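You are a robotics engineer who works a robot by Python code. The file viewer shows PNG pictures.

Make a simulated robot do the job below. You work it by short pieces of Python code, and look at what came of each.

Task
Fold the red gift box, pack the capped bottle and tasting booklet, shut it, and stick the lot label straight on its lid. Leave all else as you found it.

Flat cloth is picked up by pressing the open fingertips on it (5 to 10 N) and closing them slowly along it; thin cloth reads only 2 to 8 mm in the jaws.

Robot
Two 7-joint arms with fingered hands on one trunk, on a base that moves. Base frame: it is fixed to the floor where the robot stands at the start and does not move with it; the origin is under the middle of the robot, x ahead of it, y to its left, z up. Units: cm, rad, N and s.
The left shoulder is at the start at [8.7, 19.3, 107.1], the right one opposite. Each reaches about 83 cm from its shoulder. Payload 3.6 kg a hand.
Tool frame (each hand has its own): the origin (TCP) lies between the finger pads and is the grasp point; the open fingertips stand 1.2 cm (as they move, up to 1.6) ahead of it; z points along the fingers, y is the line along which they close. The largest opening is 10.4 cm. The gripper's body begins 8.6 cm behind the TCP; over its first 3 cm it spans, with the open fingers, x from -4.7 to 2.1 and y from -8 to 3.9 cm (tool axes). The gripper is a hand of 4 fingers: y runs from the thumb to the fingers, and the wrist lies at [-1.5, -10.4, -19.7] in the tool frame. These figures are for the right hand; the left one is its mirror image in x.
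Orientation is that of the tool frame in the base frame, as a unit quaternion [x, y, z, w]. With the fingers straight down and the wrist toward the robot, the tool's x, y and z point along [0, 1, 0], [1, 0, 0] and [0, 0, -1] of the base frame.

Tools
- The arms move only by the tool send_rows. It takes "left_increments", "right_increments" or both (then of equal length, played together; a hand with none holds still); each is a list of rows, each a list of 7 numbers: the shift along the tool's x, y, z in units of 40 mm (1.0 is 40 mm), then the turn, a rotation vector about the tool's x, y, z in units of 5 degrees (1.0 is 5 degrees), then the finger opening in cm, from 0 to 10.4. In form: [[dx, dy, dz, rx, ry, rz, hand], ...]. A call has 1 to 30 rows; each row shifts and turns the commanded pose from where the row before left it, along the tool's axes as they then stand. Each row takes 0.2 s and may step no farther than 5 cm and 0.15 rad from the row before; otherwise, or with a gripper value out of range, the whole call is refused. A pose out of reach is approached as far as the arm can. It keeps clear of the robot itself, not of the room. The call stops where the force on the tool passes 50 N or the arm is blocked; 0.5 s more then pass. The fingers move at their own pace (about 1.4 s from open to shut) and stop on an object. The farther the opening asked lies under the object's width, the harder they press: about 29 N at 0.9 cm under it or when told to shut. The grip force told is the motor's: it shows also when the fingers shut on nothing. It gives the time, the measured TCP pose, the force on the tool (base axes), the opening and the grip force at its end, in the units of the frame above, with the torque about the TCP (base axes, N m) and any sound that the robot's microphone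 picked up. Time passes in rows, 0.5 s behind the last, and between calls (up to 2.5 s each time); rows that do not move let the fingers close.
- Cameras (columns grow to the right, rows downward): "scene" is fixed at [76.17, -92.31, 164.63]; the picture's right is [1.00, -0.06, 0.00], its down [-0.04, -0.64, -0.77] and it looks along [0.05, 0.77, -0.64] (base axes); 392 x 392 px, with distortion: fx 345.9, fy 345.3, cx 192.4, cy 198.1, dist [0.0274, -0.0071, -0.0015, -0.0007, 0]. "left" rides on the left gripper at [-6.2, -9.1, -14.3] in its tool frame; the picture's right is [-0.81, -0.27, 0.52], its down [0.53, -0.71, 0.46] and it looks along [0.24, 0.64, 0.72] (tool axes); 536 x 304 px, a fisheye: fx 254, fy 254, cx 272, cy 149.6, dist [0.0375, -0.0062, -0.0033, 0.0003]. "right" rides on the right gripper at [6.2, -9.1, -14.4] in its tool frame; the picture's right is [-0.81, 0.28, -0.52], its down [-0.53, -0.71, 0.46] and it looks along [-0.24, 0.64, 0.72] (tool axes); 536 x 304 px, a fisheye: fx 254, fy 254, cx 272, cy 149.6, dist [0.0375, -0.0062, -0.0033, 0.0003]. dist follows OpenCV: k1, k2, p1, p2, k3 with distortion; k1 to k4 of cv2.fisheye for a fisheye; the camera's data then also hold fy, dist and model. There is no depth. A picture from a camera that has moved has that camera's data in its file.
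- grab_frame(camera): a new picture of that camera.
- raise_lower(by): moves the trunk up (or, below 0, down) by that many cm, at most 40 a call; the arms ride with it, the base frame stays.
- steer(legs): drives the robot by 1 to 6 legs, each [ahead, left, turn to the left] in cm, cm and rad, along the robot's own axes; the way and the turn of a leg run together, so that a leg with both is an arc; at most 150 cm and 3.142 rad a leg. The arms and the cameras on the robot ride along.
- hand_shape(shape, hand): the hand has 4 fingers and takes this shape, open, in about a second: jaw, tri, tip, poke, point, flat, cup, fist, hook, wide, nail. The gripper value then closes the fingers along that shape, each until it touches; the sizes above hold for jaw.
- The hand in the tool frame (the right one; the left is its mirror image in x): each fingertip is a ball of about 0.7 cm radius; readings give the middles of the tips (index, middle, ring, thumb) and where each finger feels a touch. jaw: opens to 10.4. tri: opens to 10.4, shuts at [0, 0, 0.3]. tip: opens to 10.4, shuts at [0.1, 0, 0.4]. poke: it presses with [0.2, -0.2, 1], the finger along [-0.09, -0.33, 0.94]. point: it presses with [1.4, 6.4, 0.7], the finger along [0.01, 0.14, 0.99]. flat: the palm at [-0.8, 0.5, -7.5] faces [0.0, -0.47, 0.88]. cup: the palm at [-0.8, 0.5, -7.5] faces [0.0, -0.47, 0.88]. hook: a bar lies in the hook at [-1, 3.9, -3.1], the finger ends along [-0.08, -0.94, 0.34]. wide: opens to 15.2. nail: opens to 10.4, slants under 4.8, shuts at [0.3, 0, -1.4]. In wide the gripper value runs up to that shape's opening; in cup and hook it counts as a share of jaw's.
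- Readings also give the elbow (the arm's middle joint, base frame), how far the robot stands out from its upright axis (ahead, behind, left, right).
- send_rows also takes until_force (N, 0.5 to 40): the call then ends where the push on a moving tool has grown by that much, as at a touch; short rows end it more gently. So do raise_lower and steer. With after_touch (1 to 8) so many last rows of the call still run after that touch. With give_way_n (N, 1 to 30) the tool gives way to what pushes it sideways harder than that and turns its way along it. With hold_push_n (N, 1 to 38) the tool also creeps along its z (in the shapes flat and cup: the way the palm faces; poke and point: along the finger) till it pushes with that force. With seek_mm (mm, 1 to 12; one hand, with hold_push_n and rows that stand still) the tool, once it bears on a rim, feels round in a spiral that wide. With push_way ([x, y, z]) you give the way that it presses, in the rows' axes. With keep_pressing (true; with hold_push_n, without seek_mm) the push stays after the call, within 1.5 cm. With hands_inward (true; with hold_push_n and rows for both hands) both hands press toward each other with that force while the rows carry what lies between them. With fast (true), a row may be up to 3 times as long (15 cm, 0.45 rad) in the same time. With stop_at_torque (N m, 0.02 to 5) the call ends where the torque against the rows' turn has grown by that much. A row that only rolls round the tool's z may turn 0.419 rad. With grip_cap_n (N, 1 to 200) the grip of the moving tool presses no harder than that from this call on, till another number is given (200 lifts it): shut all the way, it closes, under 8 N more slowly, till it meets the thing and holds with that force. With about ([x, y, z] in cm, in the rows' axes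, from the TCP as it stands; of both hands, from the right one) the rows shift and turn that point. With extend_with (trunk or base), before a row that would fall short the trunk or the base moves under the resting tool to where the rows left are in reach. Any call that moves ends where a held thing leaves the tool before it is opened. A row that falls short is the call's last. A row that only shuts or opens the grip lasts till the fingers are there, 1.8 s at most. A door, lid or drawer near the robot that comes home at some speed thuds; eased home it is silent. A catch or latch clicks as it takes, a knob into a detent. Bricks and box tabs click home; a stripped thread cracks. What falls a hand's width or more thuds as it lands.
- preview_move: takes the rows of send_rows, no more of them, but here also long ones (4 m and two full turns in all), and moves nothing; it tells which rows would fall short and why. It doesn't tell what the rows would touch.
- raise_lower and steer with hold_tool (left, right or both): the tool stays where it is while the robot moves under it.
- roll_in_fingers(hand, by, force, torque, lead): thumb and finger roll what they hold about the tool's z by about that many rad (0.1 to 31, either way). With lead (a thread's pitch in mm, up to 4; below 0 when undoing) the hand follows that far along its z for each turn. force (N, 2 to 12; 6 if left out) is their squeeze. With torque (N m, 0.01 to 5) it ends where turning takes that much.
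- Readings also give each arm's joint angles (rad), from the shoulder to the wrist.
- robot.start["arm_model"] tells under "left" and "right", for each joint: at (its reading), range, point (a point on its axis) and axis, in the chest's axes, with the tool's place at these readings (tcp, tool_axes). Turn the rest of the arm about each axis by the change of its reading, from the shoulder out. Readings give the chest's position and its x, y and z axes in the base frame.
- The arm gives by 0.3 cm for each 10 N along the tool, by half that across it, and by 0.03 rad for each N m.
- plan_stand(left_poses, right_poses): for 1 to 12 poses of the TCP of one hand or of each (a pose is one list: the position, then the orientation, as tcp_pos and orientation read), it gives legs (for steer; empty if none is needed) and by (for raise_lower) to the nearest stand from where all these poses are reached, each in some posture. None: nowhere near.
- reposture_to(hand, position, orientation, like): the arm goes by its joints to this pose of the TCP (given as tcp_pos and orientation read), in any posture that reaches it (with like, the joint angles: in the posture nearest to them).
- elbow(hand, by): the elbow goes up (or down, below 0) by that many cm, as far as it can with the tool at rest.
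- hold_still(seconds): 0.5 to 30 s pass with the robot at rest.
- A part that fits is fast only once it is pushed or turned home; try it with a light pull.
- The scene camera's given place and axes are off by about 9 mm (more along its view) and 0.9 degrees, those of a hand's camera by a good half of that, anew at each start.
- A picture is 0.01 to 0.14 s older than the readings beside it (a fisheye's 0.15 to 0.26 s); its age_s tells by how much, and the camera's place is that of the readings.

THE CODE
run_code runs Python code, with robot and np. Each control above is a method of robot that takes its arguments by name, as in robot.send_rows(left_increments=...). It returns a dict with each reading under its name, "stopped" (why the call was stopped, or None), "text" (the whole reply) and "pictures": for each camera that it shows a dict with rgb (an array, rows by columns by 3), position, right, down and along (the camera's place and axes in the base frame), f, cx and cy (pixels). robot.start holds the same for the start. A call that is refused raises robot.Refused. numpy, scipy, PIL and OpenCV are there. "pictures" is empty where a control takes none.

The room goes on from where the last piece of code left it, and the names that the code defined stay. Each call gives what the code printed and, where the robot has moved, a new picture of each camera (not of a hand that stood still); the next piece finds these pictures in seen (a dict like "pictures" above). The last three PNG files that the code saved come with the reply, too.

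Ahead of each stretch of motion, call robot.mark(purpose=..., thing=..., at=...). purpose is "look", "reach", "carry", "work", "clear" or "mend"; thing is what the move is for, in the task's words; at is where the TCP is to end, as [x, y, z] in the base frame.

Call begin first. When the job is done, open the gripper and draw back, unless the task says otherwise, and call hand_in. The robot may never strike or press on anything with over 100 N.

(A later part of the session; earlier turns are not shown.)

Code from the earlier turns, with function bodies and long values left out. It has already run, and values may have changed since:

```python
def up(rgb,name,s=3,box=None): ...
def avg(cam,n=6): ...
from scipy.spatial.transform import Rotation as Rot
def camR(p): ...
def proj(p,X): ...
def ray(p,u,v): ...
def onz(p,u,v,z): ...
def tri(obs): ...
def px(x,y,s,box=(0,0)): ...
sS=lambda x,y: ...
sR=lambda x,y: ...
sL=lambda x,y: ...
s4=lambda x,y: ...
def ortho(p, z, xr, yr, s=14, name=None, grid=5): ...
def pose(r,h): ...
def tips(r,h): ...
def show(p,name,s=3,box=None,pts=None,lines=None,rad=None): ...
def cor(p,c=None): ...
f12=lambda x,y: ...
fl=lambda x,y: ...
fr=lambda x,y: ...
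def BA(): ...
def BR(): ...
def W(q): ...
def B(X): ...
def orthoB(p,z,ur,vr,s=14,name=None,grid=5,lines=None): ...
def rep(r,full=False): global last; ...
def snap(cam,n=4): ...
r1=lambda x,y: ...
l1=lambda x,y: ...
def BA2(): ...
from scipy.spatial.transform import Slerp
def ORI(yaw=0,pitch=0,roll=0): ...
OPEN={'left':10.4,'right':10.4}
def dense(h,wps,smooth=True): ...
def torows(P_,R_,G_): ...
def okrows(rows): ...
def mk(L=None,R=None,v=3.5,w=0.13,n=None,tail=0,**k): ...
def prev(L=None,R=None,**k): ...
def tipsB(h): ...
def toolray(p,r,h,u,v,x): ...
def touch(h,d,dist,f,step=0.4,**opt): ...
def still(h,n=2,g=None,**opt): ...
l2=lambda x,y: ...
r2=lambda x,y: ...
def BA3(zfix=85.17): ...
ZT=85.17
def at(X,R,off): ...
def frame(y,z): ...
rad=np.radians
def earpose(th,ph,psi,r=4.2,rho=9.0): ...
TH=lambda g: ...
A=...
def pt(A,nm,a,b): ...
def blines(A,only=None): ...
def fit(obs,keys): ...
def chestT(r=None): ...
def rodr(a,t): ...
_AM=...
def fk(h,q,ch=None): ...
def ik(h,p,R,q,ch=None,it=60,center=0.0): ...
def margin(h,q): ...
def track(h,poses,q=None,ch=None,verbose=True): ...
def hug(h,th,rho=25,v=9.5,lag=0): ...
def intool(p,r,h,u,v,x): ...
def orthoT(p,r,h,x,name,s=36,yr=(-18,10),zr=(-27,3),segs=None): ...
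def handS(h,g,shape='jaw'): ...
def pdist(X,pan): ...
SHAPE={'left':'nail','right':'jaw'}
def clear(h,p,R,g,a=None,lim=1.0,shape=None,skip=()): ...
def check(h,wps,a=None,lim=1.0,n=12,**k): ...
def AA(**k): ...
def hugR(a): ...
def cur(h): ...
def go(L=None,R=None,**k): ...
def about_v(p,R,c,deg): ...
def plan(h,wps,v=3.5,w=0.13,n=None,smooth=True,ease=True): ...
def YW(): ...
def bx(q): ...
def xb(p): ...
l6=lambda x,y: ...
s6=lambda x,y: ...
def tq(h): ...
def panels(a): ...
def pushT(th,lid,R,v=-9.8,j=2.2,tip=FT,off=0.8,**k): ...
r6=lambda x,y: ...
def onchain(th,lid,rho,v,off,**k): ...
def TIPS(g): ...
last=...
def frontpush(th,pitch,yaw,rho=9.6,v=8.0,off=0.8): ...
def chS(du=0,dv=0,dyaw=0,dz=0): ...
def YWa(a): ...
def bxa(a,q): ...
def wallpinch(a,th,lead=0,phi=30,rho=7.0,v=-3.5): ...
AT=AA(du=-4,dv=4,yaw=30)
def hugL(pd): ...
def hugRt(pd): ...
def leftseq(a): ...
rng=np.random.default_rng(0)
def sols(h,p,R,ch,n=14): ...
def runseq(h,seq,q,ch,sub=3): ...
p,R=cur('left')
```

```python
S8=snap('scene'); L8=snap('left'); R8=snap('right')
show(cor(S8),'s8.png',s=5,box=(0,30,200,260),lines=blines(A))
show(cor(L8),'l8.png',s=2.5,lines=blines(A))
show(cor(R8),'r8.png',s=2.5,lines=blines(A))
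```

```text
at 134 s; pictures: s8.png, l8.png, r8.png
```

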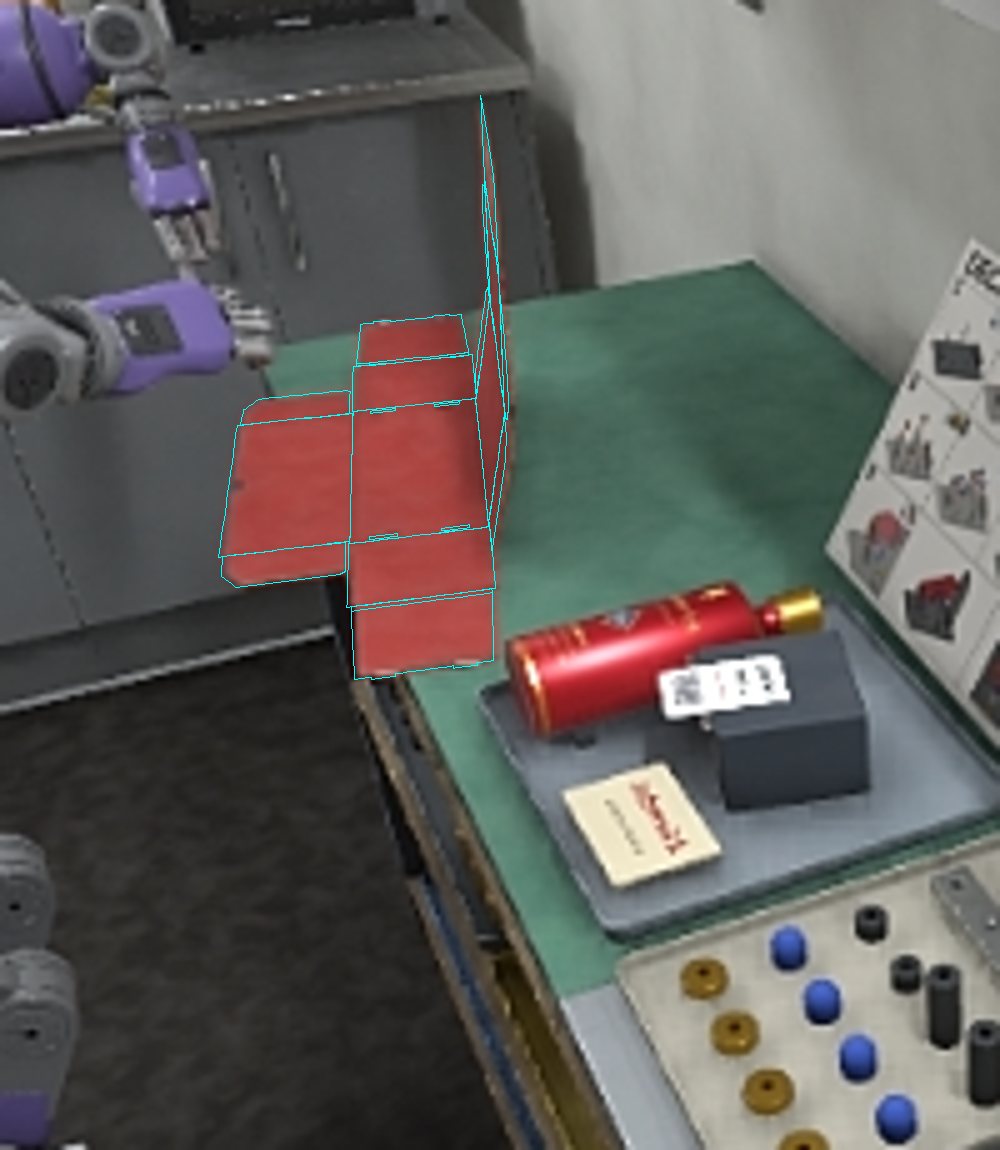

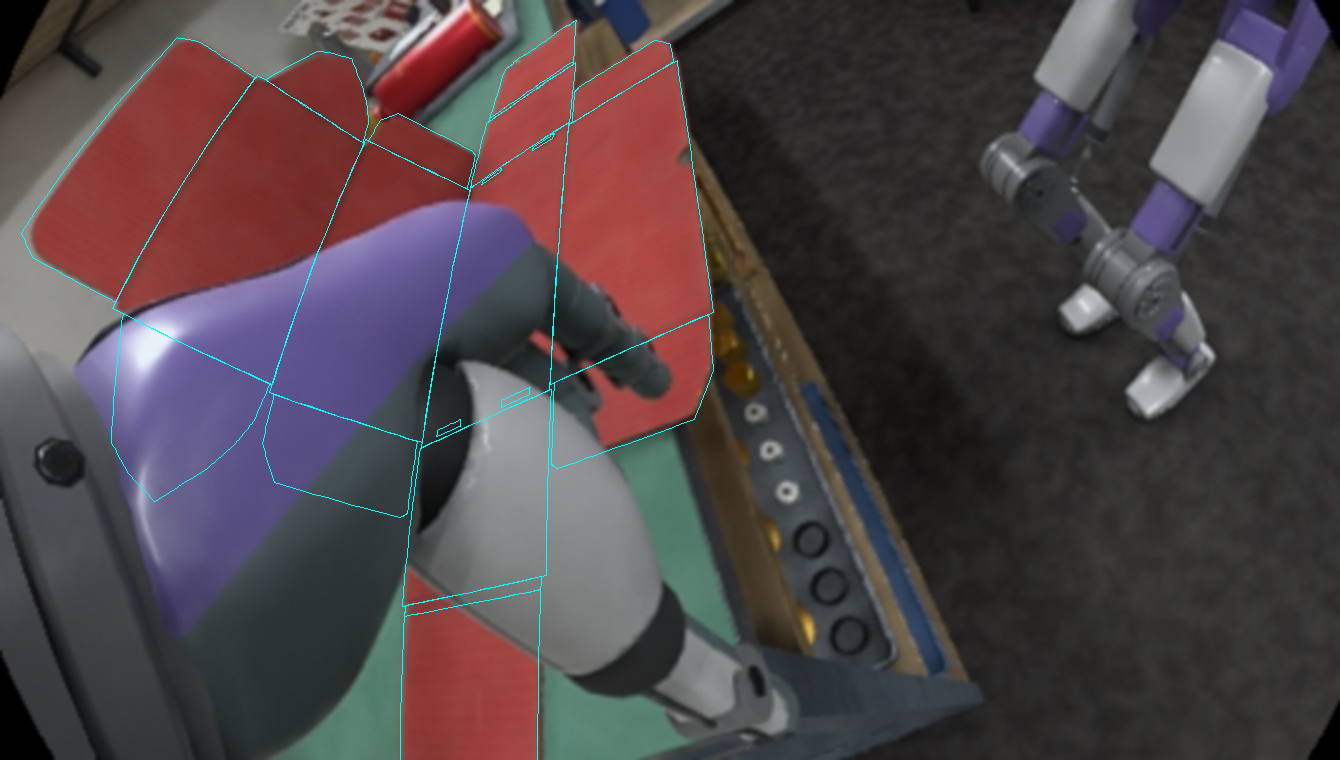

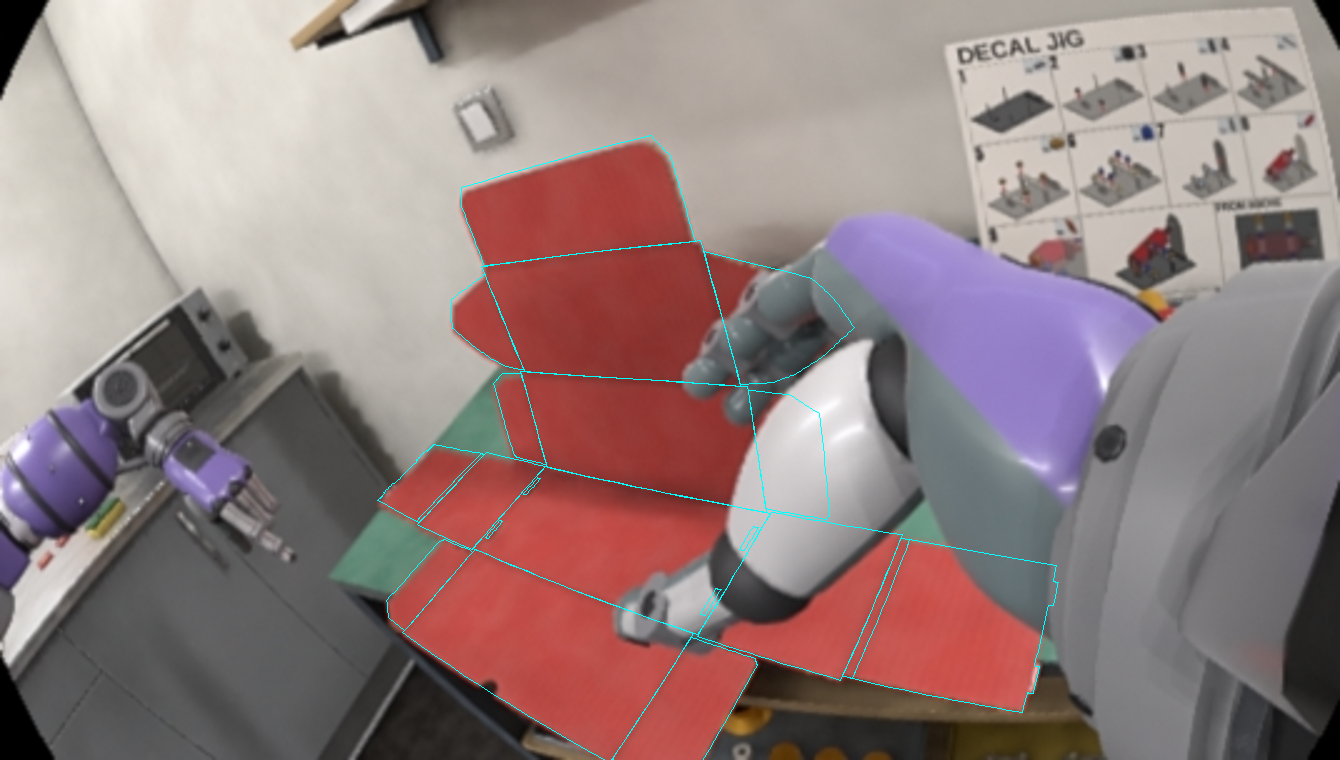

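```python
AT=AA(du=-5,dv=3,yaw=22)
def lerpA(a,b,t): 
    c=dict(a)
    for k in('du','dv','yaw'): c[k]=a[k]+(b[k]-a[k])*t
    return c
PH=30; RHO=7.2
pg,Rg=wallpinch(A,0,15,PH,RHO)
bdir=YWa(A).apply([-1,0,0])
wR=[(np.array([-31,-22,96.]),ORI(10,42,50),5.5),(pg+bdir*9+[0,-3,1.2],Rg,4.5),(pg+bdir*5.5+[0,-1,0.3],Rg,4.5),(pg,Rg,4.5)]
check('right',wR,n=16)
prev(R=wR)
A0=dict(A)
arc=[(*wallpinch(lerpA(A0,AT,t),th,ld,PH,RHO),0) for th,ld,t in[(15,17,0),(30,20,.05),(50,22,.25),(70,25,.55),(88,25,.85),(100,20,1),(115,5,1),(128,-8,1),(110,-8,1),(88,-8,1)]]
prev(R=wR+arc)
track('right',wR+arc)
wl=[(bxa(AT,[0.6,33,10]),YWa(AT)*hugL(30),10)]+[(p,R,8) for p,R in leftseq(AT)]
prev(L=wl); track('left',wl)
```

```text
0 [-27.85 -22.94 110.86] err 0.0 mar 0.31 {}
1 [-28.73 -22.9  107.21] err 0.0 mar 0.17 {}
2 [-29.57 -22.77 103.76] err 0.0 mar 0.04 {}
3 [-30.28 -22.56 100.63] err 3.0 mar 0.00 {}
4 [-30.79 -22.3   97.96] err 6.8 mar 0.00 {}
5 [-31.   -21.98  95.9 ] err 9.1 mar 0.00 {}
6 [-31.06 -20.84  94.25] err 10.0 mar 0.00 {}
7 [-31.11 -18.51  92.78] err 13.1 mar 0.00 {}
8 [-31.15 -15.35  91.47] err 8.5 mar 0.00 {}
9 [-31.18 -11.71  90.29] err 5.6 mar 0.00 {}
10 [-31.2   -7.97  89.22] err 1.8 mar 0.00 {}
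11 [-31.22  -4.47  88.24] err 0.0 mar 0.06 {}
12 [-31.23  -1.57  87.32] err 0.0 mar 0.18 {}
13 [-31.24   0.37  86.43] err 0.0 mar 0.29 {}
14 [-28.75   1.49  85.59] err 0.0 mar 0.37 {}
15 [-25.65   1.55  85.28] err 0.0 mar 0.44 {}
16 [-22.53   1.19  85.17] err 0.0 mar 0.50 {}
16 rows: right hand would fall short: row 3, 4, 5, 6, 7, 8, 9, 10, 11, 12, 13, 14 (row 3: joint 4 at its end (1 is at the shoulder); short by 0.4 cm and 0.017 rad; another posture of the arm reaches the last pose; with extend_with the robot looks for a place from which the rows are in reach)
right fingertips at the last pose, as now bent (base frame): [[20.7, 61.8, 89.3], [21.8, 60.5, 89.1], [22.5, 59.0, 89.1], [18.8, 60.9, 81.2]]
38 rows: right hand would fall short: row 1, 2, 3, 4, 5, 6, 7, 12 (row 1: joint 4 at its end (1 is at the shoulder); short by 7.5 cm and 0.244 rad; another posture of the arm reaches the last pose; with extend_with the robot looks for a place from which the rows are in reach)
right fingertips at the last pose, as now bent (base frame): [[35.3, 66.4, 93.1], [36.5, 65.5, 92.3], [37.8, 64.5, 91.9], [30.1, 60.0, 91.5]]
right [-31. -22.  96.] err 9.12 margin 0.00 [ 2.5   2.15 -2.22  2.51  0.07 -0.28  1.99] elbow [-76.71 -46.1  100.79] wrist [-49.46 -36.74  97.95]
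right [-31.24   0.46  86.37] err 0.00 margin 0.04 [ 1.57  0.43 -2.21  2.22 -1.35 -1.97  1.81] elbow [-39.5  -30.12  89.71] wrist [-51.93  -5.65  80.5 ]
right [-27.85   1.58  85.47] err 0.00 margin 0.39 [ 0.88  0.55 -1.38  2.12 -1.61 -1.22  1.81] elbow [-54.35 -32.88  80.75] wrist [-48.55  -4.53  79.6 ]
right [-22.53   1.19  85.17] err 0.00 margin 0.50 [ 0.86  0.5  -1.19  2.02 -1.58 -1.05  1.89] elbow [-54.2  -31.7   80.21] wrist [-43.23  -4.93  79.3 ]
right [-22.29   1.12  87.03] err 0.00 margin 0.27 [ 0.74  0.41 -0.97  2.24 -1.09 -0.95  1.47] elbow [-56.87 -29.26  78.53] wrist [-43.87  -4.76  86.83]
right [-21.4    0.62  88.77] err 0.00 margin 0.13 [ 0.81  0.32 -0.8   2.39 -0.5  -1.17  1.12] elbow [-54.14 -26.86  78.45] wrist [-41.91  -6.15  94.56]
right [-18.87  -0.81  90.69] err 0.00 margin 0.19 [ 1.2   0.45 -0.68  2.32  0.27 -1.45  1.18] elbow [-44.54 -31.06  85.07] wrist [-34.86 -10.48 102.99]
right [-14.94  -2.13  91.94] err 0.00 margin 0.64 [ 1.69  0.62 -0.9   1.88  1.08 -1.33  1.13] elbow [-38.23 -35.45  97.08] wrist [-22.82 -14.1  109.11]
right [-10.74  -2.46  92.37] err 0.00 margin 0.60 [ 2.    0.44 -1.14  1.23  1.56 -1.41  0.71] elbow [-33.64 -30.08 104.07] wrist [-10.68 -14.08 111.48]
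right [-8.28 -2.1  92.26] err 0.00 margin 0.46 [ 2.11  0.21 -1.2   0.72  1.65 -1.54  0.4 ] elbow [-31.63 -22.9  106.92] wrist [ -4.91 -12.78 111.62]
right [-6.62 -1.43 91.7 ] err 0.00 margin 0.37 [ 2.14  0.06 -1.14  0.41  1.59 -1.56  0.25] elbow [-31.38 -18.28 108.03] wrist [ -3.25 -12.11 111.06]
right [-5.33 -0.91 90.84] err 0.65 margin 0.21 [ 2.15 -0.03 -1.05  0.25  1.49 -1.53  0.16] elbow [-31.53 -15.84 108.54] wrist [ -2.92 -11.73 110.21]
right [-7.15 -1.65 91.94] err 0.00 margin 0.71 [ 1.95  0.39 -1.05  1.14  1.49 -1.3   0.48] elbow [-33.38 -28.8  102.63] wrist [ -9.3  -14.55 110.08]
right [-9.67 -2.66 92.37] err 0.00 margin 0.86 [ 1.73  0.65 -0.96  1.65  1.31 -0.96  0.56] elbow [-38.38 -36.19  97.97] wrist [-17.66 -17.92 106.63]
58 rows: every row is in reach
left fingertips at the last pose, as now bent (base frame): [[28.7, 75.8, 90.8], [25.1, 80.2, 96.0], [26.0, 81.6, 96.8], [21.0, 82.9, 90.9]]
left [-16.81  33.82  95.17] err 0.00 margin 0.62 [-0.15  1.45  0.7   1.89  1.95 -0.45  0.71] elbow [-61.77  50.81 104.54] wrist [-33.16  46.44 103.73]
left [-14.56  28.26  93.17] err 0.00 margin 0.57 [-0.41  1.63  0.73  1.94  2.09 -0.1   0.7 ] elbow [-57.56  50.59 107.83] wrist [-31.17  41.5  100.15]
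left [-11.56  20.84  90.67] err 0.00 margin 0.52 [-0.39  2.05  0.41  1.94  2.03  0.42  1.02] elbow [-47.75  46.63 113.84] wrist [-28.38  34.58  96.01]
left [-9.12 13.2  90.17] err 0.00 margin 0.27 [-0.52  2.3   0.51  1.93  2.38  0.58  0.83] elbow [-41.43  41.74 114.99] wrist [-25.93  26.94  95.51]
left [-15.11  28.03  92.17] err 0.00 margin 0.61 [-0.28  1.95  0.28  1.62  0.73  0.94  0.46] elbow [-50.78  48.18 113.27] wrist [-26.84  46.43  97.08]
left [-19.98  40.09  87.17] err 0.00 margin 0.23 [-0.92  2.07  0.46  0.82  0.8   1.76  0.9 ] elbow [-45.88  46.24 105.89] wrist [-26.89  61.18  89.93]
left [-18.67  36.84  83.67] err 0.00 margin 0.15 [-1.    2.15  0.45  0.85  0.87  1.71  0.81] elbow [-44.08  44.92 104.5 ] wrist [-25.58  57.93  86.43]
left [-16.61  31.74  96.17] err 0.00 margin 0.57 [-0.45  2.    0.44  1.27  0.61  1.35  1.02] elbow [-48.65  47.41 112.25] wrist [-23.52  52.83  98.93]
left [-13.24  23.4  102.17] err 0.00 margin 0.47 [-0.27  2.09  0.56  1.45  0.43  1.    1.29] elbow [-47.64  45.79 116.56] wrist [-19.84  43.73 108.73]
left [ -9.5   14.13 102.17] err 0.00 margin 0.25 [-0.37  2.32  0.79  1.43  0.09  0.77  1.68] elbow [-42.37  40.92 118.92] wrist [-15.19  32.21 114.02]
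left [-8.75 12.27 97.17] err 0.00 margin 0.17 [-0.47  2.4   0.87  1.4  -0.17  0.72  1.88] elbow [-39.86  38.85 117.88] wrist [-13.56  28.18 112.12]
left [-10.17  15.8   91.17] err 0.00 margin 0.10 [-0.5   2.46  0.86  1.37 -0.58  0.83  2.18] elbow [-38.51  37.25 117.69] wrist [-12.7   26.04 110.88]
at 134 s; pictures: scene
```

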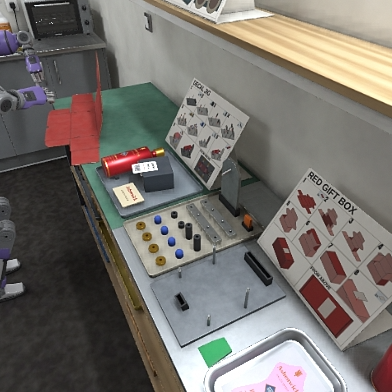

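```python
WR=np.array([-1.5,-10.4,-19.7])
p0,R0=cur('right'); sl=Slerp([0,1],Rot.concatenate([R0,Rg]))
Z=lambda a:Rot.from_euler('z',a,degrees=True)
wR=[(np.array([-27.5,-22,101.]),Z(12)*sl(.3),5.5),(np.array([-30.5,-18.5,92.]),Z(22)*sl(.65),4.5),(np.array([-33,-9,87.]),Z(15)*sl(.92),4.5),(pg+bdir*6.5+[0,-1.5,0.4],Rg,4.5),(pg,Rg,4.5)]
for w in wR: print(w[0]+w[1].apply(WR))
check('right',wR,n=16,lim=2)
prev(R=wR)
AM=AA(du=-8,dv=2,yaw=5)
arc=[(*wallpinch(lerpA(A0,AM,t),th,ld,PH,RHO),0) for th,ld,t in[(15,17,0),(30,20,.05),(50,22,.25),(70,24,.5),(88,24,.75),(100,17,.9),(115,2,1),(128,-11,1)]]+[(*wallpinch(lerpA(AM,AT,t),th,ld,PH,RHO),0) for th,ld,t in[(108,-9,.4),(88,-8,1)]]
prev(R=wR+arc)
track('right',wR+arc)
```

```text
[-41.42 -38.5  106.69]
[-45.83 -34.72  92.62]
[-51.39 -20.9   82.7 ]
[-49.49  -4.78  79.75]
[-43.2   -4.93  79.35]
0 [-27.85 -22.94 110.86] err 0.0 mar 0.31 {}
1 [-27.61 -22.82 107.54] err 0.0 mar 0.25 {}
2 [-27.52 -22.5  104.4 ] err 0.0 mar 0.21 {}
3 [-27.5  -22.08 101.48] err 0.0 mar 0.18 {}
4 [-27.79 -21.52  98.71] err 0.0 mar 0.15 {}
5 [-28.67 -20.68  96.03] err 0.0 mar 0.13 {}
6 [-29.75 -19.57  93.62] err 1.8 mar 0.00 {}
7 [-30.65 -18.2   91.65] err 6.1 mar 0.00 {}
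8 [-31.55 -16.02  89.92] err 10.6 mar 0.00 {}
9 [-32.41 -13.14  88.4 ] err 16.0 mar 0.00 {}
10 [-32.95 -10.1   87.29] err 21.8 mar 0.00 {}
11 [-32.83  -7.03  86.65] err 27.7 mar 0.00 {}
12 [-31.94  -3.27  86.19] err 36.1 mar 0.00 {}
13 [-30.5   -0.02  85.84] err 49.1 mar 0.00 {}
14 [-28.79   1.33  85.57] err 57.4 mar 0.00 {}
15 [-26.16   1.31  85.34] err 61.7 mar 0.00 {'F:ringtip': 2.0}
16 [-22.53   1.19  85.17] err 70.1 mar 0.00 {'F:thumb': 1.1, 'F:palm': 1.3, 'F:ringtip': 1.8, 'F:middletip': 1.8}
16 rows: right hand would fall short: row 7, 8, 9, 10, 11, 12, 13, 14, 15, 16 (row 7: joint 3, 5 at its end (1 is at the shoulder); short by 2.7 cm and 0.122 rad; another posture of the arm reaches the last pose; with extend_with the robot looks for a place from which the rows are in reach)
right fingertips at the last pose, as now bent (base frame): [[20.7, 61.8, 89.3], [21.8, 60.5, 89.1], [22.6, 59.0, 89.1], [18.9, 60.9, 81.2]]
37 rows: right hand would fall short: row 2, 3, 4, 5, 6, 7, 8, 9, 10, 11, 12, 13, 14, 15 (row 2: joint 3, 5 at its end (1 is at the shoulder); short by 2.4 cm and 0.087 rad; another posture of the arm reaches the last pose; with extend_with the robot looks for a place from which the rows are in reach)
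right fingertips at the last pose, as now bent (base frame): [[35.3, 66.4, 93.1], [36.5, 65.5, 92.3], [37.8, 64.6, 91.9], [30.1, 60.0, 91.5]]
right [-27.5 -22.  101. ] err 0.00 margin 0.18 [ 2.3   1.83 -1.72  2.34  2.32 -0.29 -0.07] elbow [-68.16 -49.73 106.35] wrist [-41.47 -38.52 106.68]
right [-30.5 -18.5  92. ] err 5.37 margin 0.00 [ 2.97  2.24 -2.57  2.4   2.57 -0.28 -1.18] elbow [-73.71 -44.29  92.83] wrist [-45.92 -36.64  95.51]
right [-33.  -9.  87.] err 23.86 margin 0.00 [ 2.97  2.57 -2.57  2.51  2.55 -0.18 -2.06] elbow [-78.68 -37.06  87.6 ] wrist [-50.47 -34.38  93.53]
right [-28.82   1.33  85.57] err 37.75 margin 0.00 [ 1.73  0.16 -2.35  2.22  1.04  2.01 -2.62] elbow [-35.42 -22.12  92.46] wrist [-53.6   -2.21  81.92]
right [-22.53   1.19  85.17] err 0.00 margin 0.50 [ 0.98  0.54 -1.33  2.02  1.63  1.17 -1.25] elbow [-51.43 -32.6   81.69] wrist [-43.23  -4.94  79.3 ]
right [-22.29   1.12  87.03] err 0.00 margin 0.27 [ 0.82  0.46 -1.06  2.24  2.06  1.04 -1.61] elbow [-54.72 -30.61  79.58] wrist [-43.87  -4.77  86.82]
right [-21.56   0.76  88.77] err 0.00 margin 0.13 [ 0.95  0.41 -0.94  2.39  2.61  1.28 -1.86] elbow [-50.95 -29.41  80.44] wrist [-42.17  -5.71  94.56]
right [-19.77  -0.23  90.69] err 3.65 margin 0.00 [ 0.8  -0.38 -0.24  2.36  2.86  1.56 -2.83] elbow [-53.96  -6.73  80.  ] wrist [-36.58  -8.71 103.06]
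right [-17.27  -1.17  91.94] err 8.45 margin 0.00 [ 1.21 -0.4   0.09  2.08  2.86  2.   -2.93] elbow [-43.58  -7.12  85.67] wrist [-27.52 -13.93 108.78]
right [-14.62  -1.71  92.37] err 9.58 margin 0.00 [ 1.52 -0.4   0.34  1.67  2.86  2.01 -2.98] elbow [-37.69  -7.83  92.23] wrist [-18.26 -16.86 111.71]
right [-12.83  -1.84  92.26] err 7.63 margin 0.00 [ 1.63 -0.4   0.43  1.45  2.86  2.01 -3.  ] elbow [-36.1   -8.07  94.98] wrist [-14.08 -16.64 111.72]
right [-10.84  -1.76  91.7 ] err 5.04 margin 0.00 [ 1.68 -0.4   0.48  1.3   2.86  2.01 -3.  ] elbow [-35.46  -8.19  96.34] wrist [-11.64 -15.78 110.95]
right [-9.46 -1.64 90.84] err 3.44 margin 0.00 [ 1.71 -0.4   0.51  1.21  2.86  2.   -3.  ] elbow [-35.17  -8.26  96.99] wrist [-10.25 -15.05 110.06]
right [-9.98 -1.84 92.02] err 10.61 margin 0.00 [ 1.54 -0.4   0.4   1.56  2.86  1.95 -3.  ] elbow [-37.4   -7.98  92.61] wrist [-16.04 -17.26 109.82]
right [-9.67 -2.66 92.37] err 20.06 margin 0.00 [ 1.36 -0.4   0.41  1.84  2.86  1.84 -3.  ] elbow [-40.39  -7.97  88.43] wrist [-21.74 -20.44 106.73]
at 134 s; pictures: scene
```

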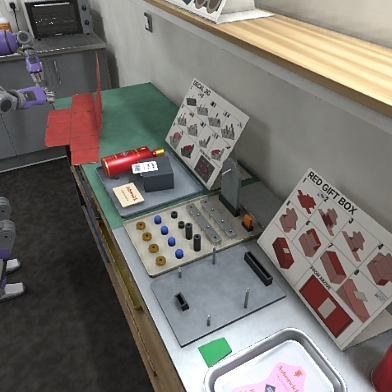

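```python
def jpath(h,q1,g,q0=None,n=10,a=None,lim=3,shape=None):
    q0=np.array(last[h+'_joint angles'] if q0 is None else q0)
    for t in np.linspace(0,1,n+1):
        p,Rm,J,_=fk(h,q0+(np.array(q1)-q0)*t); R=Rot.from_matrix(Rm)
        print('%.1f'%t,p,'z',Rm[:,2],'el',J[3],'wr',J[5],clear(h,p,R,g,a,lim,shape))
ppre=pg+bdir*9.5+[0,-3,0.8]
q1,e=ik('right',ppre,Rg,[0.88,0.55,-1.38,2.12,-1.61,-1.22,1.81],center=.15); print(q1,e); jpath('right',q1,7)
for q in sols('right',ppre,Rg,chestT(),20): print(q,margin('right',q),fk('right',q)[2][3])
```

```text
[ 0.67  0.57 -1.28  2.21 -1.75 -1.13  1.79] 3.1555055195079257e-14
0.0 [-27.72 -22.76 110.78] z [ 0.12  0.83 -0.55] el [-65.04 -50.13 108.58] wr [-40.22 -39.41 118.94] {}
0.1 [-24.1  -23.14 102.01] z [ 0.1   0.65 -0.75] el [-61.28 -50.19 108.41] wr [-36.5  -36.65 114.82] {}
0.2 [-21.41 -23.62  94.32] z [ 0.11  0.46 -0.88] el [-57.72 -49.83 107.14] wr [-33.89 -33.63 109.95] {}
0.3 [-19.35 -23.47  87.94] z [ 0.15  0.28 -0.95] el [-54.65 -49.06 104.86] wr [-32.53 -30.39 104.64] {'oR:middletip': 2.1, 'oR:thumbtip': 2.5, 'oR:indextip': 2.5, 'oR:ringtip': 2.8, 'sR:middletip': 2.0, 'sR:thumbtip': 2.3, 'sR:ringtip': 2.4, 'sR:indextip': 2.6, 'iR:ringtip': 1.9, 'iR:middletip': 2.0, 'iR:thumbtip': 2.1, 'iR:indextip': 2.8}
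0.4 [-17.88 -22.16  82.94] z [ 0.23  0.14 -0.96] el [-52.31 -47.89 101.74] wr [-32.46 -26.97  99.21] {'oR:middletip': -0.7, 'oR:indextip': -0.5, 'oR:ringtip': 0.2, 'oR:thumb': 0.6, 'oR:thumbtip': 1.1, 'oR:index': 1.3, 'oR:ring': 1.4, 'oR:middle': 2.1, 'sR:ringtip': -0.5, 'sR:middletip': 0.0, 'sR:thumb': 0.5, 'sR:ring': 1.0, 'sR:thumbtip': 1.2, 'sR:indextip': 1.5, 'sR:index': 2.0, 'sR:middle': 2.2, 'iR:ringtip': -0.7, 'iR:thumb': 0.5, 'iR:middletip': 0.7, 'iR:ring': 0.9, 'iR:thumbtip': 1.2, 'iR:indextip': 2.2, 'iR:middle': 2.3, 'iR:index': 2.6}
0.5 [-17.2  -19.47  79.38] z [ 0.35  0.06 -0.93] el [-50.91 -46.32  98.  ] wr [-33.66 -23.42  94.  ] {'FR:palm': 3.0, 'FR:thumb': 3.0, 'oR:middle': -0.8, 'oR:middletip': -0.8, 'oR:ring': -0.8, 'oR:index': -0.7, 'oR:ringtip': 0.2, 'oR:indextip': 0.3, 'oR:thumb': 0.4, 'oR:palm': 1.3, 'sR:ring': 0.1, 'sR:thumb': 1.1, 'sR:ringtip': 1.2, 'sR:palm': 1.3, 'sR:middle': 2.3, 'sR:middletip': 2.8, 'iR:ring': 0.7, 'iR:palm': 1.4, 'iR:thumb': 1.6, 'iR:ringtip': 1.8, 'iR:middle': 2.9}
0.6 [-17.59 -15.56  77.35] z [ 0.5   0.05 -0.87] el [-50.57 -44.38  93.92] wr [-36.01 -19.79  89.31] {'base:index': 2.7, 'FR:palm': -1.2, 'FR:index': -1.0, 'FR:thumb': 0.2, 'FR:middle': 0.3, 'FR:flange': 1.4, 'FR:ring': 1.9, 'FR:camera': 2.3, 'oR:middle': -0.9, 'oR:palm': -0.9, 'oR:ring': -0.9, 'oR:index': -0.6, 'oR:middletip': 0.6, 'oR:ringtip': 1.8, 'oR:indextip': 2.0, 'sR:palm': 1.6, 'sR:ring': 2.8, 'iR:palm': 2.2}
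0.7 [-19.26 -10.93  77.01] z [ 0.64  0.09 -0.76] el [-51.36 -42.1   89.78] wr [-39.33 -16.13  85.41] {'base:middle': 0.5, 'base:middletip': 0.6, 'base:index': 2.1, 'base:indextip': 2.2, 'base:ring': 2.6, 'base:ringtip': 2.6, 'F:index': 0.3, 'F:palm': 0.3, 'F:middle': 0.7, 'F:middletip': 0.8, 'F:indextip': 2.1, 'F:ring': 2.9, 'FR:palm': -1.1, 'FR:middle': -0.9, 'FR:index': -0.2, 'FR:ring': -0.1, 'FR:flange': 0.1, 'FR:middletip': 0.8, 'FR:thumb': 1.4, 'FR:ringtip': 2.1, 'FR:indextip': 2.2, 'oR:middle': 0.3, 'oR:middletip': 0.6, 'oR:ring': 1.1, 'oR:ringtip': 1.8, 'oR:index': 2.1, 'oR:palm': 2.2, 'oR:indextip': 2.4}
0.8 [-22.28  -6.26  78.44] z [ 0.77  0.16 -0.62] el [-53.25 -39.5   85.89] wr [-43.37 -12.5   82.5 ] {'base:ringtip': 2.7, 'base:middletip': 2.9, 'F:palm': -1.3, 'F:middle': -0.8, 'F:middletip': -0.8, 'F:index': -0.8, 'F:ring': 0.1, 'F:ringtip': 0.4, 'F:indextip': 0.6, 'F:thumb': 2.1, 'FR:palm': -1.4, 'FR:ring': -0.6, 'FR:middle': -0.5, 'FR:ringtip': 0.6, 'FR:index': 0.9, 'FR:middletip': 1.3, 'FR:thumb': 2.2}
0.9 [-26.5   -2.26  81.53] z [ 0.87  0.23 -0.44] el [-56.14 -36.62  82.53] wr [-47.83  -8.94  80.72] {'F:indextip': -0.8, 'F:ringtip': -0.7, 'F:middletip': -0.7, 'F:ring': 0.5, 'F:index': 0.6, 'F:middle': 1.9, 'F:palm': 2.3, 'FR:ring': 1.2, 'FR:ringtip': 2.0, 'FR:palm': 2.6}
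1.0 [-31.72   0.59  85.97] z [ 0.94  0.27 -0.22] el [-59.86 -33.5   79.94] wr [-52.42  -5.52  80.1 ] {}
[-0.1  -0.14 -0.42  2.21 -0.29  0.4   0.06] 0.25671947978682247 [-80.29 -13.06  82.25]
[ 0.51  0.52 -1.11  2.21  1.31  0.98 -1.31] 0.3017047249491971 [-63.94 -32.07  79.12]
[ 0.51  0.52 -1.11  2.21 -1.83 -0.98  1.83] 0.30181360209041763 [-63.92 -32.07  79.12]
[-0.2  -0.4  -0.28  2.21  2.25 -0.56 -2.55] 0.0 [-80.85  -5.79  85.59]
at 134 s; pictures: none, as the robot has not moved
```

```python
def okprev(L=None,R=None,**k):
    a=mk(L,R,**k); n=len(list(a.values())[0])
    if n>30: a={key:torows(*dense(key.split('_')[0],x)) for key,x in(('left_increments',L),('right_increments',R)) if x is not None}
    t=robot.preview_move(**a)['text'].split('\n')[0]; return ('every row' in t),n,t
def minclear(h,wps,a=None,n=14,upto=None):
    P_,R_,G_=plan(h,wps,n=n,ease=False); m=9
    for i in range(len(P_) if upto is None else upto):
        c=clear(h,P_[i],R_[i],G_[i],a,4); m=min([m]+list(c.values()))
    return m
import time; t0=time.time()
res=[]
for k in range(24):
    u1=rng.uniform(-26,-17); v1=rng.uniform(-24,-8); z1=rng.uniform(96,104); f1=rng.uniform(.35,.8); y1=rng.uniform(-30,10)
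    w=[(np.array([u1,v1,z1]),Z(y1)*sl(f1),5.5),(np.array([-29.5,-1,91.]),Z(y1*.2)*sl(.95),4.5),(pg+bdir*8+[0,-1.5,0.8],Rg,4.5)]
    mc=minclear('right',w)
    if mc<1.5: continue
    ok,n,t=okprev(R=w); res.append((ok,n,mc,w)); print(np.round([u1,v1,z1,f1,y1],1),n,mc,t[:110])
print(time.time()-t0)
```

```text
[-18.5 -19.8  97.2   0.4 -12.7] 15 2.8 right hand would fall short: row 8, 9, 10, 11, 12, 13 (row 8: joint 4 at its end (1 is at the shoulder); short
[-21.4 -20.9 102.2   0.7 -17.4] 19 2.9 right hand would fall short: row 6, 7, 8, 9, 10, 11, 12, 13, 14, 15, 16, 17, 18, 19 (row 6: joint 4 at its end
[-21.4 -14.5 101.8   0.4 -18.8] 15 2.8 right hand would fall short: row 5, 6, 7, 8, 9, 10, 11, 12, 13, 14, 15 (row 5: joint 4 at its end (1 is at the
[-19.4 -14.9 103.2   0.6 -13.7] 16 2.8 right hand would fall short: row 6, 7, 8, 9, 10, 11, 12, 13, 14, 15, 16 (row 6: joint 4 at its end (1 is at th
[-23.2 -20.3 101.2   0.5   4.5] 15 2.8 right hand would fall short: row 7, 8, 9, 10, 11, 12, 13, 14, 15 (row 7: joint 4 at its end (1 is at the shoul
[-23.6 -13.2 100.5   0.6   5.8] 14 2.8 right hand would fall short: row 5, 6, 7, 8, 9, 10, 11, 12, 13, 14 (row 5: joint 4 at its end (1 is at the sho
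[-24.5 -21.6  97.    0.4  -8.6] 14 2.8 right hand would fall short: row 5, 6, 7, 8, 9, 10, 11, 12, 13, 14 (row 5: joint 4 at its end (1 is at the sho
[-24.5 -11.1  96.2   0.5 -11.1] 14 2.8 right hand would fall short: row 4, 5, 6, 7, 8, 9, 10, 11, 12, 13, 14 (row 4: joint 4 at its end (1 is at the 
[-24.1 -18.3  97.8   0.5   7.1] 14 2.8 right hand would fall short: row 7, 8, 9, 10, 11, 12, 13, 14 (row 7: joint 3, 4 at its end (1 is at the should
[-22.2 -17.8 100.9   0.6  -3.6] 16 2.8 right hand would fall short: row 6, 7, 8, 9, 10, 11, 12, 13, 14, 15, 16 (row 6: joint 4 at its end (1 is at th
[-25.2 -14.7 101.9   0.7  -6.5] 16 2.7 right hand would fall short: row 5, 6, 7, 8, 9, 10, 11, 12, 13, 14, 15, 16 (row 5: joint 4 at its end (1 is at
[-24.8 -22.7  98.6   0.8 -11.1] 19 2.9 right hand would fall short: row 5, 6, 7, 8, 9, 10, 11, 12, 13, 14, 15, 16, 17, 18, 19 (row 5: joint 4 at its 
[-17.9 -16.6 102.    0.6  -1.7] 16 2.8 right hand would fall short: row 9, 10, 11, 12, 13, 14 (row 9: joint 4 at its end (1 is at the shoulder); shor
[-23.1  -9.8  98.1   0.4  -1.2] 15 2.7 right hand would fall short: row 5, 6, 7, 8, 9, 10, 11, 12, 13, 14, 15 (row 5: joint 4 at its end (1 is at the
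[-19.9 -13.5 101.5   0.6 -25.4] 17 2.8 right hand would fall short: row 6, 7, 8, 9, 10, 11, 12, 13, 14, 15, 16, 17 (row 6: joint 4 at its end (1 is a
[-20.  -23.9  97.5   0.5 -14.9] 17 2.9 right hand would fall short: row 9, 10, 11, 12, 13, 14, 15 (row 9: joint 4 at its end (1 is at the shoulder); 
[-24.9 -17.2 101.    0.5  -1.7] 14 2.7 right hand would fall short: row 5, 6, 7, 8, 9, 10, 11, 12, 13, 14 (row 5: joint 4 at its end (1 is at the sho
[-23.9 -21.7 102.    0.7 -12.8] 18 2.8 right hand would fall short: row 6, 7, 8, 9, 10, 11, 12, 13, 14, 15, 16, 17, 18 (row 6: joint 4 at its end (1 
[-24.8 -13.4 102.    0.4  -2.4] 13 2.7 right hand would fall short: row 4, 5, 6, 7, 8, 9, 10, 11, 12, 13 (row 4: joint 4 at its end (1 is at the shou
[-22.8  -9.4 102.    0.5   7.5] 14 2.7 right hand would fall short: row 6, 7, 8, 9, 10, 11, 12, 13, 14 (row 6: joint 4 at its end (1 is at the should
[-25.8 -21.   97.9   0.7  -9. ] 17 2.8 right hand would fall short: row 5, 6, 7, 8, 9, 10, 11, 12, 13, 14, 15, 16, 17 (row 5: joint 4 at its end (1 i
[-21.8 -20.4 102.1   0.4 -20.1] 16 2.8 right hand would fall short: row 5, 6, 7, 8, 9, 10, 11, 12, 13, 14, 15, 16 (row 5: joint 4 at its end (1 is at
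[-18.7 -16.8 103.    0.6   1.6] 16 2.8 right hand would fall short: row 9, 10, 11, 12, 13, 14, 15 (row 9: joint 4 at its end (1 is at the shoulder); 
[-24.3 -18.9  99.    0.6 -11.1] 16 2.8 right hand would fall short: row 5, 6, 7, 8, 9, 10, 11, 12, 13, 14, 15, 16 (row 5: joint 4 at its end (1 is at
19.24498677253723
at 134 s; pictures: scene
```

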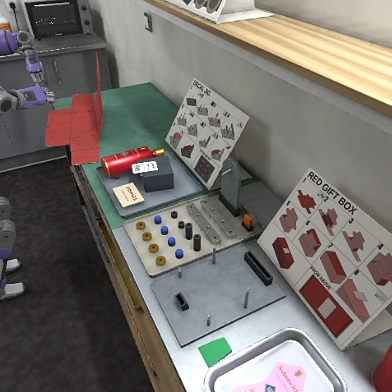

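```python
q=np.array(last['right_joint angles'])
for q4 in(2.51,2.4,2.2,1,0.5,0.1):
    q[3]=q4; J=fk('right',q)[2]; print(q4,np.linalg.norm(J[5]-J[1]))
def byw(w,R,g): return (np.array(w,float)-R.apply(WR),R,g)
for f1,f2,y1 in[(.5,.95,0),(.4,.85,0),(.6,1,0),(.5,.9,-15),(.35,.8,-15),(.5,.9,12)]:
    w=[byw([-35.5,-30,105],Z(y1)*sl(f1),5.5),byw([-39,-19,91],Z(y1/2)*sl(f2),4.5),byw([-46,-10,85.5],Rg,4.5),byw([-50.3,-6,82.5],Rg,4.5),(pg+bdir*7+[0,-.8,0.5],Rg,4.5)]
    print(f1,f2,y1,minclear('right',w),okprev(R=w),[x[0].round(0) for x in w])
```

```text
2.51 24.283721351353492
2.4 27.267619894073466
2.2 32.482883793603555
1 55.46474282800744
0.5 59.58334572620669
0.1 60.22000799329589
0.5 0.95 0 1.6 (True, 18, 'every row is in reach') [array([-16., -19., 102.]), array([-18., -13.,  96.]), array([-25.,  -4.,  91.]), array([-30.,   0.,  88.]), array([-29.,   2.,  86.])]
0.4 0.85 0 1.5 (True, 17, 'every row is in reach') [array([-17., -18., 101.]), array([-18., -12.,  94.]), array([-25.,  -4.,  91.]), array([-30.,   0.,  88.]), array([-29.,   2.,  86.])]
0.6 1 0 1.7 (True, 18, 'every row is in reach') [array([-16., -20., 104.]), array([-18., -13.,  97.]), array([-25.,  -4.,  91.]), array([-30.,   0.,  88.]), array([-29.,   2.,  86.])]
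0.5 0.9 -15 1.8 (True, 19, 'every row is in reach') [array([-14., -24., 102.]), array([-17., -15.,  95.]), array([-25.,  -4.,  91.]), array([-30.,   0.,  88.]), array([-29.,   2.,  86.])]
0.35 0.8 -15 1.7 (True, 17, 'every row is in reach') [array([-15., -22., 100.]), array([-17., -14.,  93.]), array([-25.,  -4.,  91.]), array([-30.,   0.,  88.]), array([-29.,   2.,  86.])]
0.5 0.9 12 1.4 (True, 16, 'every row is in reach') [array([-19., -15., 102.]), array([-19., -10.,  95.]), array([-25.,  -4.,  91.]), array([-30.,   0.,  88.]), array([-29.,   2.,  86.])]
at 134 s; pictures: scene
```

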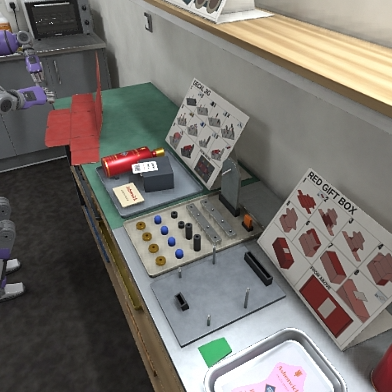

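```python
f1,f2,y1=.42,.86,-5
wR=[byw([-36,-30,105],Z(y1)*sl(f1),5.5),byw([-39.5,-19,91],Z(y1/2)*sl(f2),5),byw([-46,-10,85.8],Rg,4.6),byw([-50.5,-6,82.5],Rg,4.6),(pg+bdir*7+[0,-.8,0.4],Rg,4.6)]
print(minclear('right',wR,n=30),okprev(R=wR))
print(okprev(R=wR+[(pg,Rg,4.6)]+arc))
wL=[(bxa(AT,[0.6,33,10]),YWa(AT)*hugL(30),13)]
ok,n,t=okprev(L=wL,R=wR); print(ok,n,t)
if ok:
    robot.mark(purpose='reach',thing='red gift box',at=[round(float(x),1) for x in W(wR[-1][0])])
    rep(robot.hand_shape(shape='wide',hand='left')); SHAPE['left']='wide'; OPEN['left']=min(15.2,last['left_width']); print(last['left_fingertips'])
    wL=[(bxa(AT,[0.6,33,10]),YWa(AT)*hugL(30),15.2)]
    r=go(L=wL,R=wR,mark=('reach','red gift box','R'))
    R9=snap('right'); L9=snap('left'); S9=snap('scene')
    show(cor(R9),'r9.png',s=2.5,lines=blines(A)); show(cor(L9),'l9.png',s=2.5,lines=blines(A))
```

```text
1.5 (True, 17, 'every row is in reach')
(True, 40, 'every row is in reach')
Traceback (most recent call last):
  File "code66", line 6, in <module>
    ok,n,t=okprev(L=wL,R=wR); print(ok,n,t)
           ~~~~~~^^^^^^^^^^^
  File "code64", line 4, in okprev
    t=robot.preview_move(**a)['text'].split('\n')[0]; return ('every row' in t),n,t
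      ~~~~~~~~~~~~~~~~~~^^^^^
Refused: 10.518072289156626 is not a number from 0 to 10.4
at 134 s; pictures: scene
```

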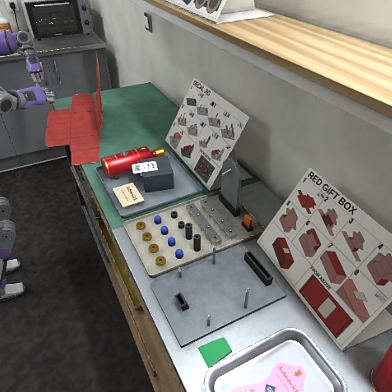

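```python
wL=[(bxa(AT,[0.6,33,10]),YWa(AT)*hugL(30),10)]
ok,n,t=okprev(L=wL,R=wR); print(ok,n,t)
if ok:
    robot.mark(purpose='reach',thing='red gift box',at=[round(float(x),1) for x in W(wR[-1][0])])
    rep(robot.hand_shape(shape='wide',hand='left')); SHAPE['left']='wide'; OPEN['left']=15.2; print(last['left_fingertips'],last['left_width'])
    wL=[(bxa(AT,[0.6,33,10]),YWa(AT)*hugL(30),15.2)]
    r=go(L=wL,R=wR,mark=('reach','red gift box','R'))
    print(last['left_fingertips'],last['right_fingertips'])
    R9=snap('right'); L9=snap('left'); S9=snap('scene')
    show(cor(R9),'r9.png',s=2.5,lines=blines(A)); show(cor(L9),'l9.png',s=2.5,lines=blines(A))
```

```text
True 18 every row is in reach
t 134.5 stopped: None
left B [-21.49  34.45  95.35] z [ 0.    0.01 -1.  ] y [-0.01 -1.   -0.01] F [ 0.37 -0.62 -0.1 ] w 15.12 g 0.1 q [-0.496, 1.97, 1.138, 1.379, 2.375, -1.506, -1.401]
right B [-27.85 -22.94 110.84] z [ 0.12  0.83 -0.55] y [ 0.99 -0.05  0.15] F [-0.15  0.62 -0.7 ] w 7.16 g 0.2 q [2.192, 1.721, -1.175, 2.199, 2.149, -0.74, 0.747]
  | stops so far: 1, the hardest at 55 N
[[-0.58, 8.18, -1.44], [1.06, 8.02, -1.24], [2.77, 7.94, -1.46], [0.0, -8.33, -1.47]] 15.12
t 139.4 stopped: None
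left B [-16.71  33.93  95.28] z [ 0.32 -0.81 -0.5 ] y [ 0.93  0.38 -0.  ] F [ 0.38 -0.84  0.  ] w 15.17 g 0.0 q [-0.557, 1.487, 1.056, 1.885, 2.061, -0.393, 0.635]
right B [-29.44   2.2   85.56] z [ 0.93  0.27 -0.23] y [ 0.25 -0.07  0.97] F [ 0.71  0.11 -0.8 ] w 4.61 g 0.1 q [1.147, 0.541, -1.705, 2.142, -1.508, -1.497, 1.78]
  | left joints allow a turn about the tool's z of: [0.0, -2.793]
  | right joints allow a turn about the tool's z of: [2.618, -1.745]
  | stops so far: 1, the hardest at 55 N
[[-0.65, 8.25, -1.43], [1.1, 8.31, -1.44], [2.79, 8.43, -1.74], [-0.01, -8.34, -1.55]] [[0.56, 3.0, 0.39], [-1.12, 3.13, 0.33], [-2.76, 3.13, 0.0], [0.03, -3.11, 0.28]]
at 139 s; pictures: scene, right, left, r9.png, l9.png
```

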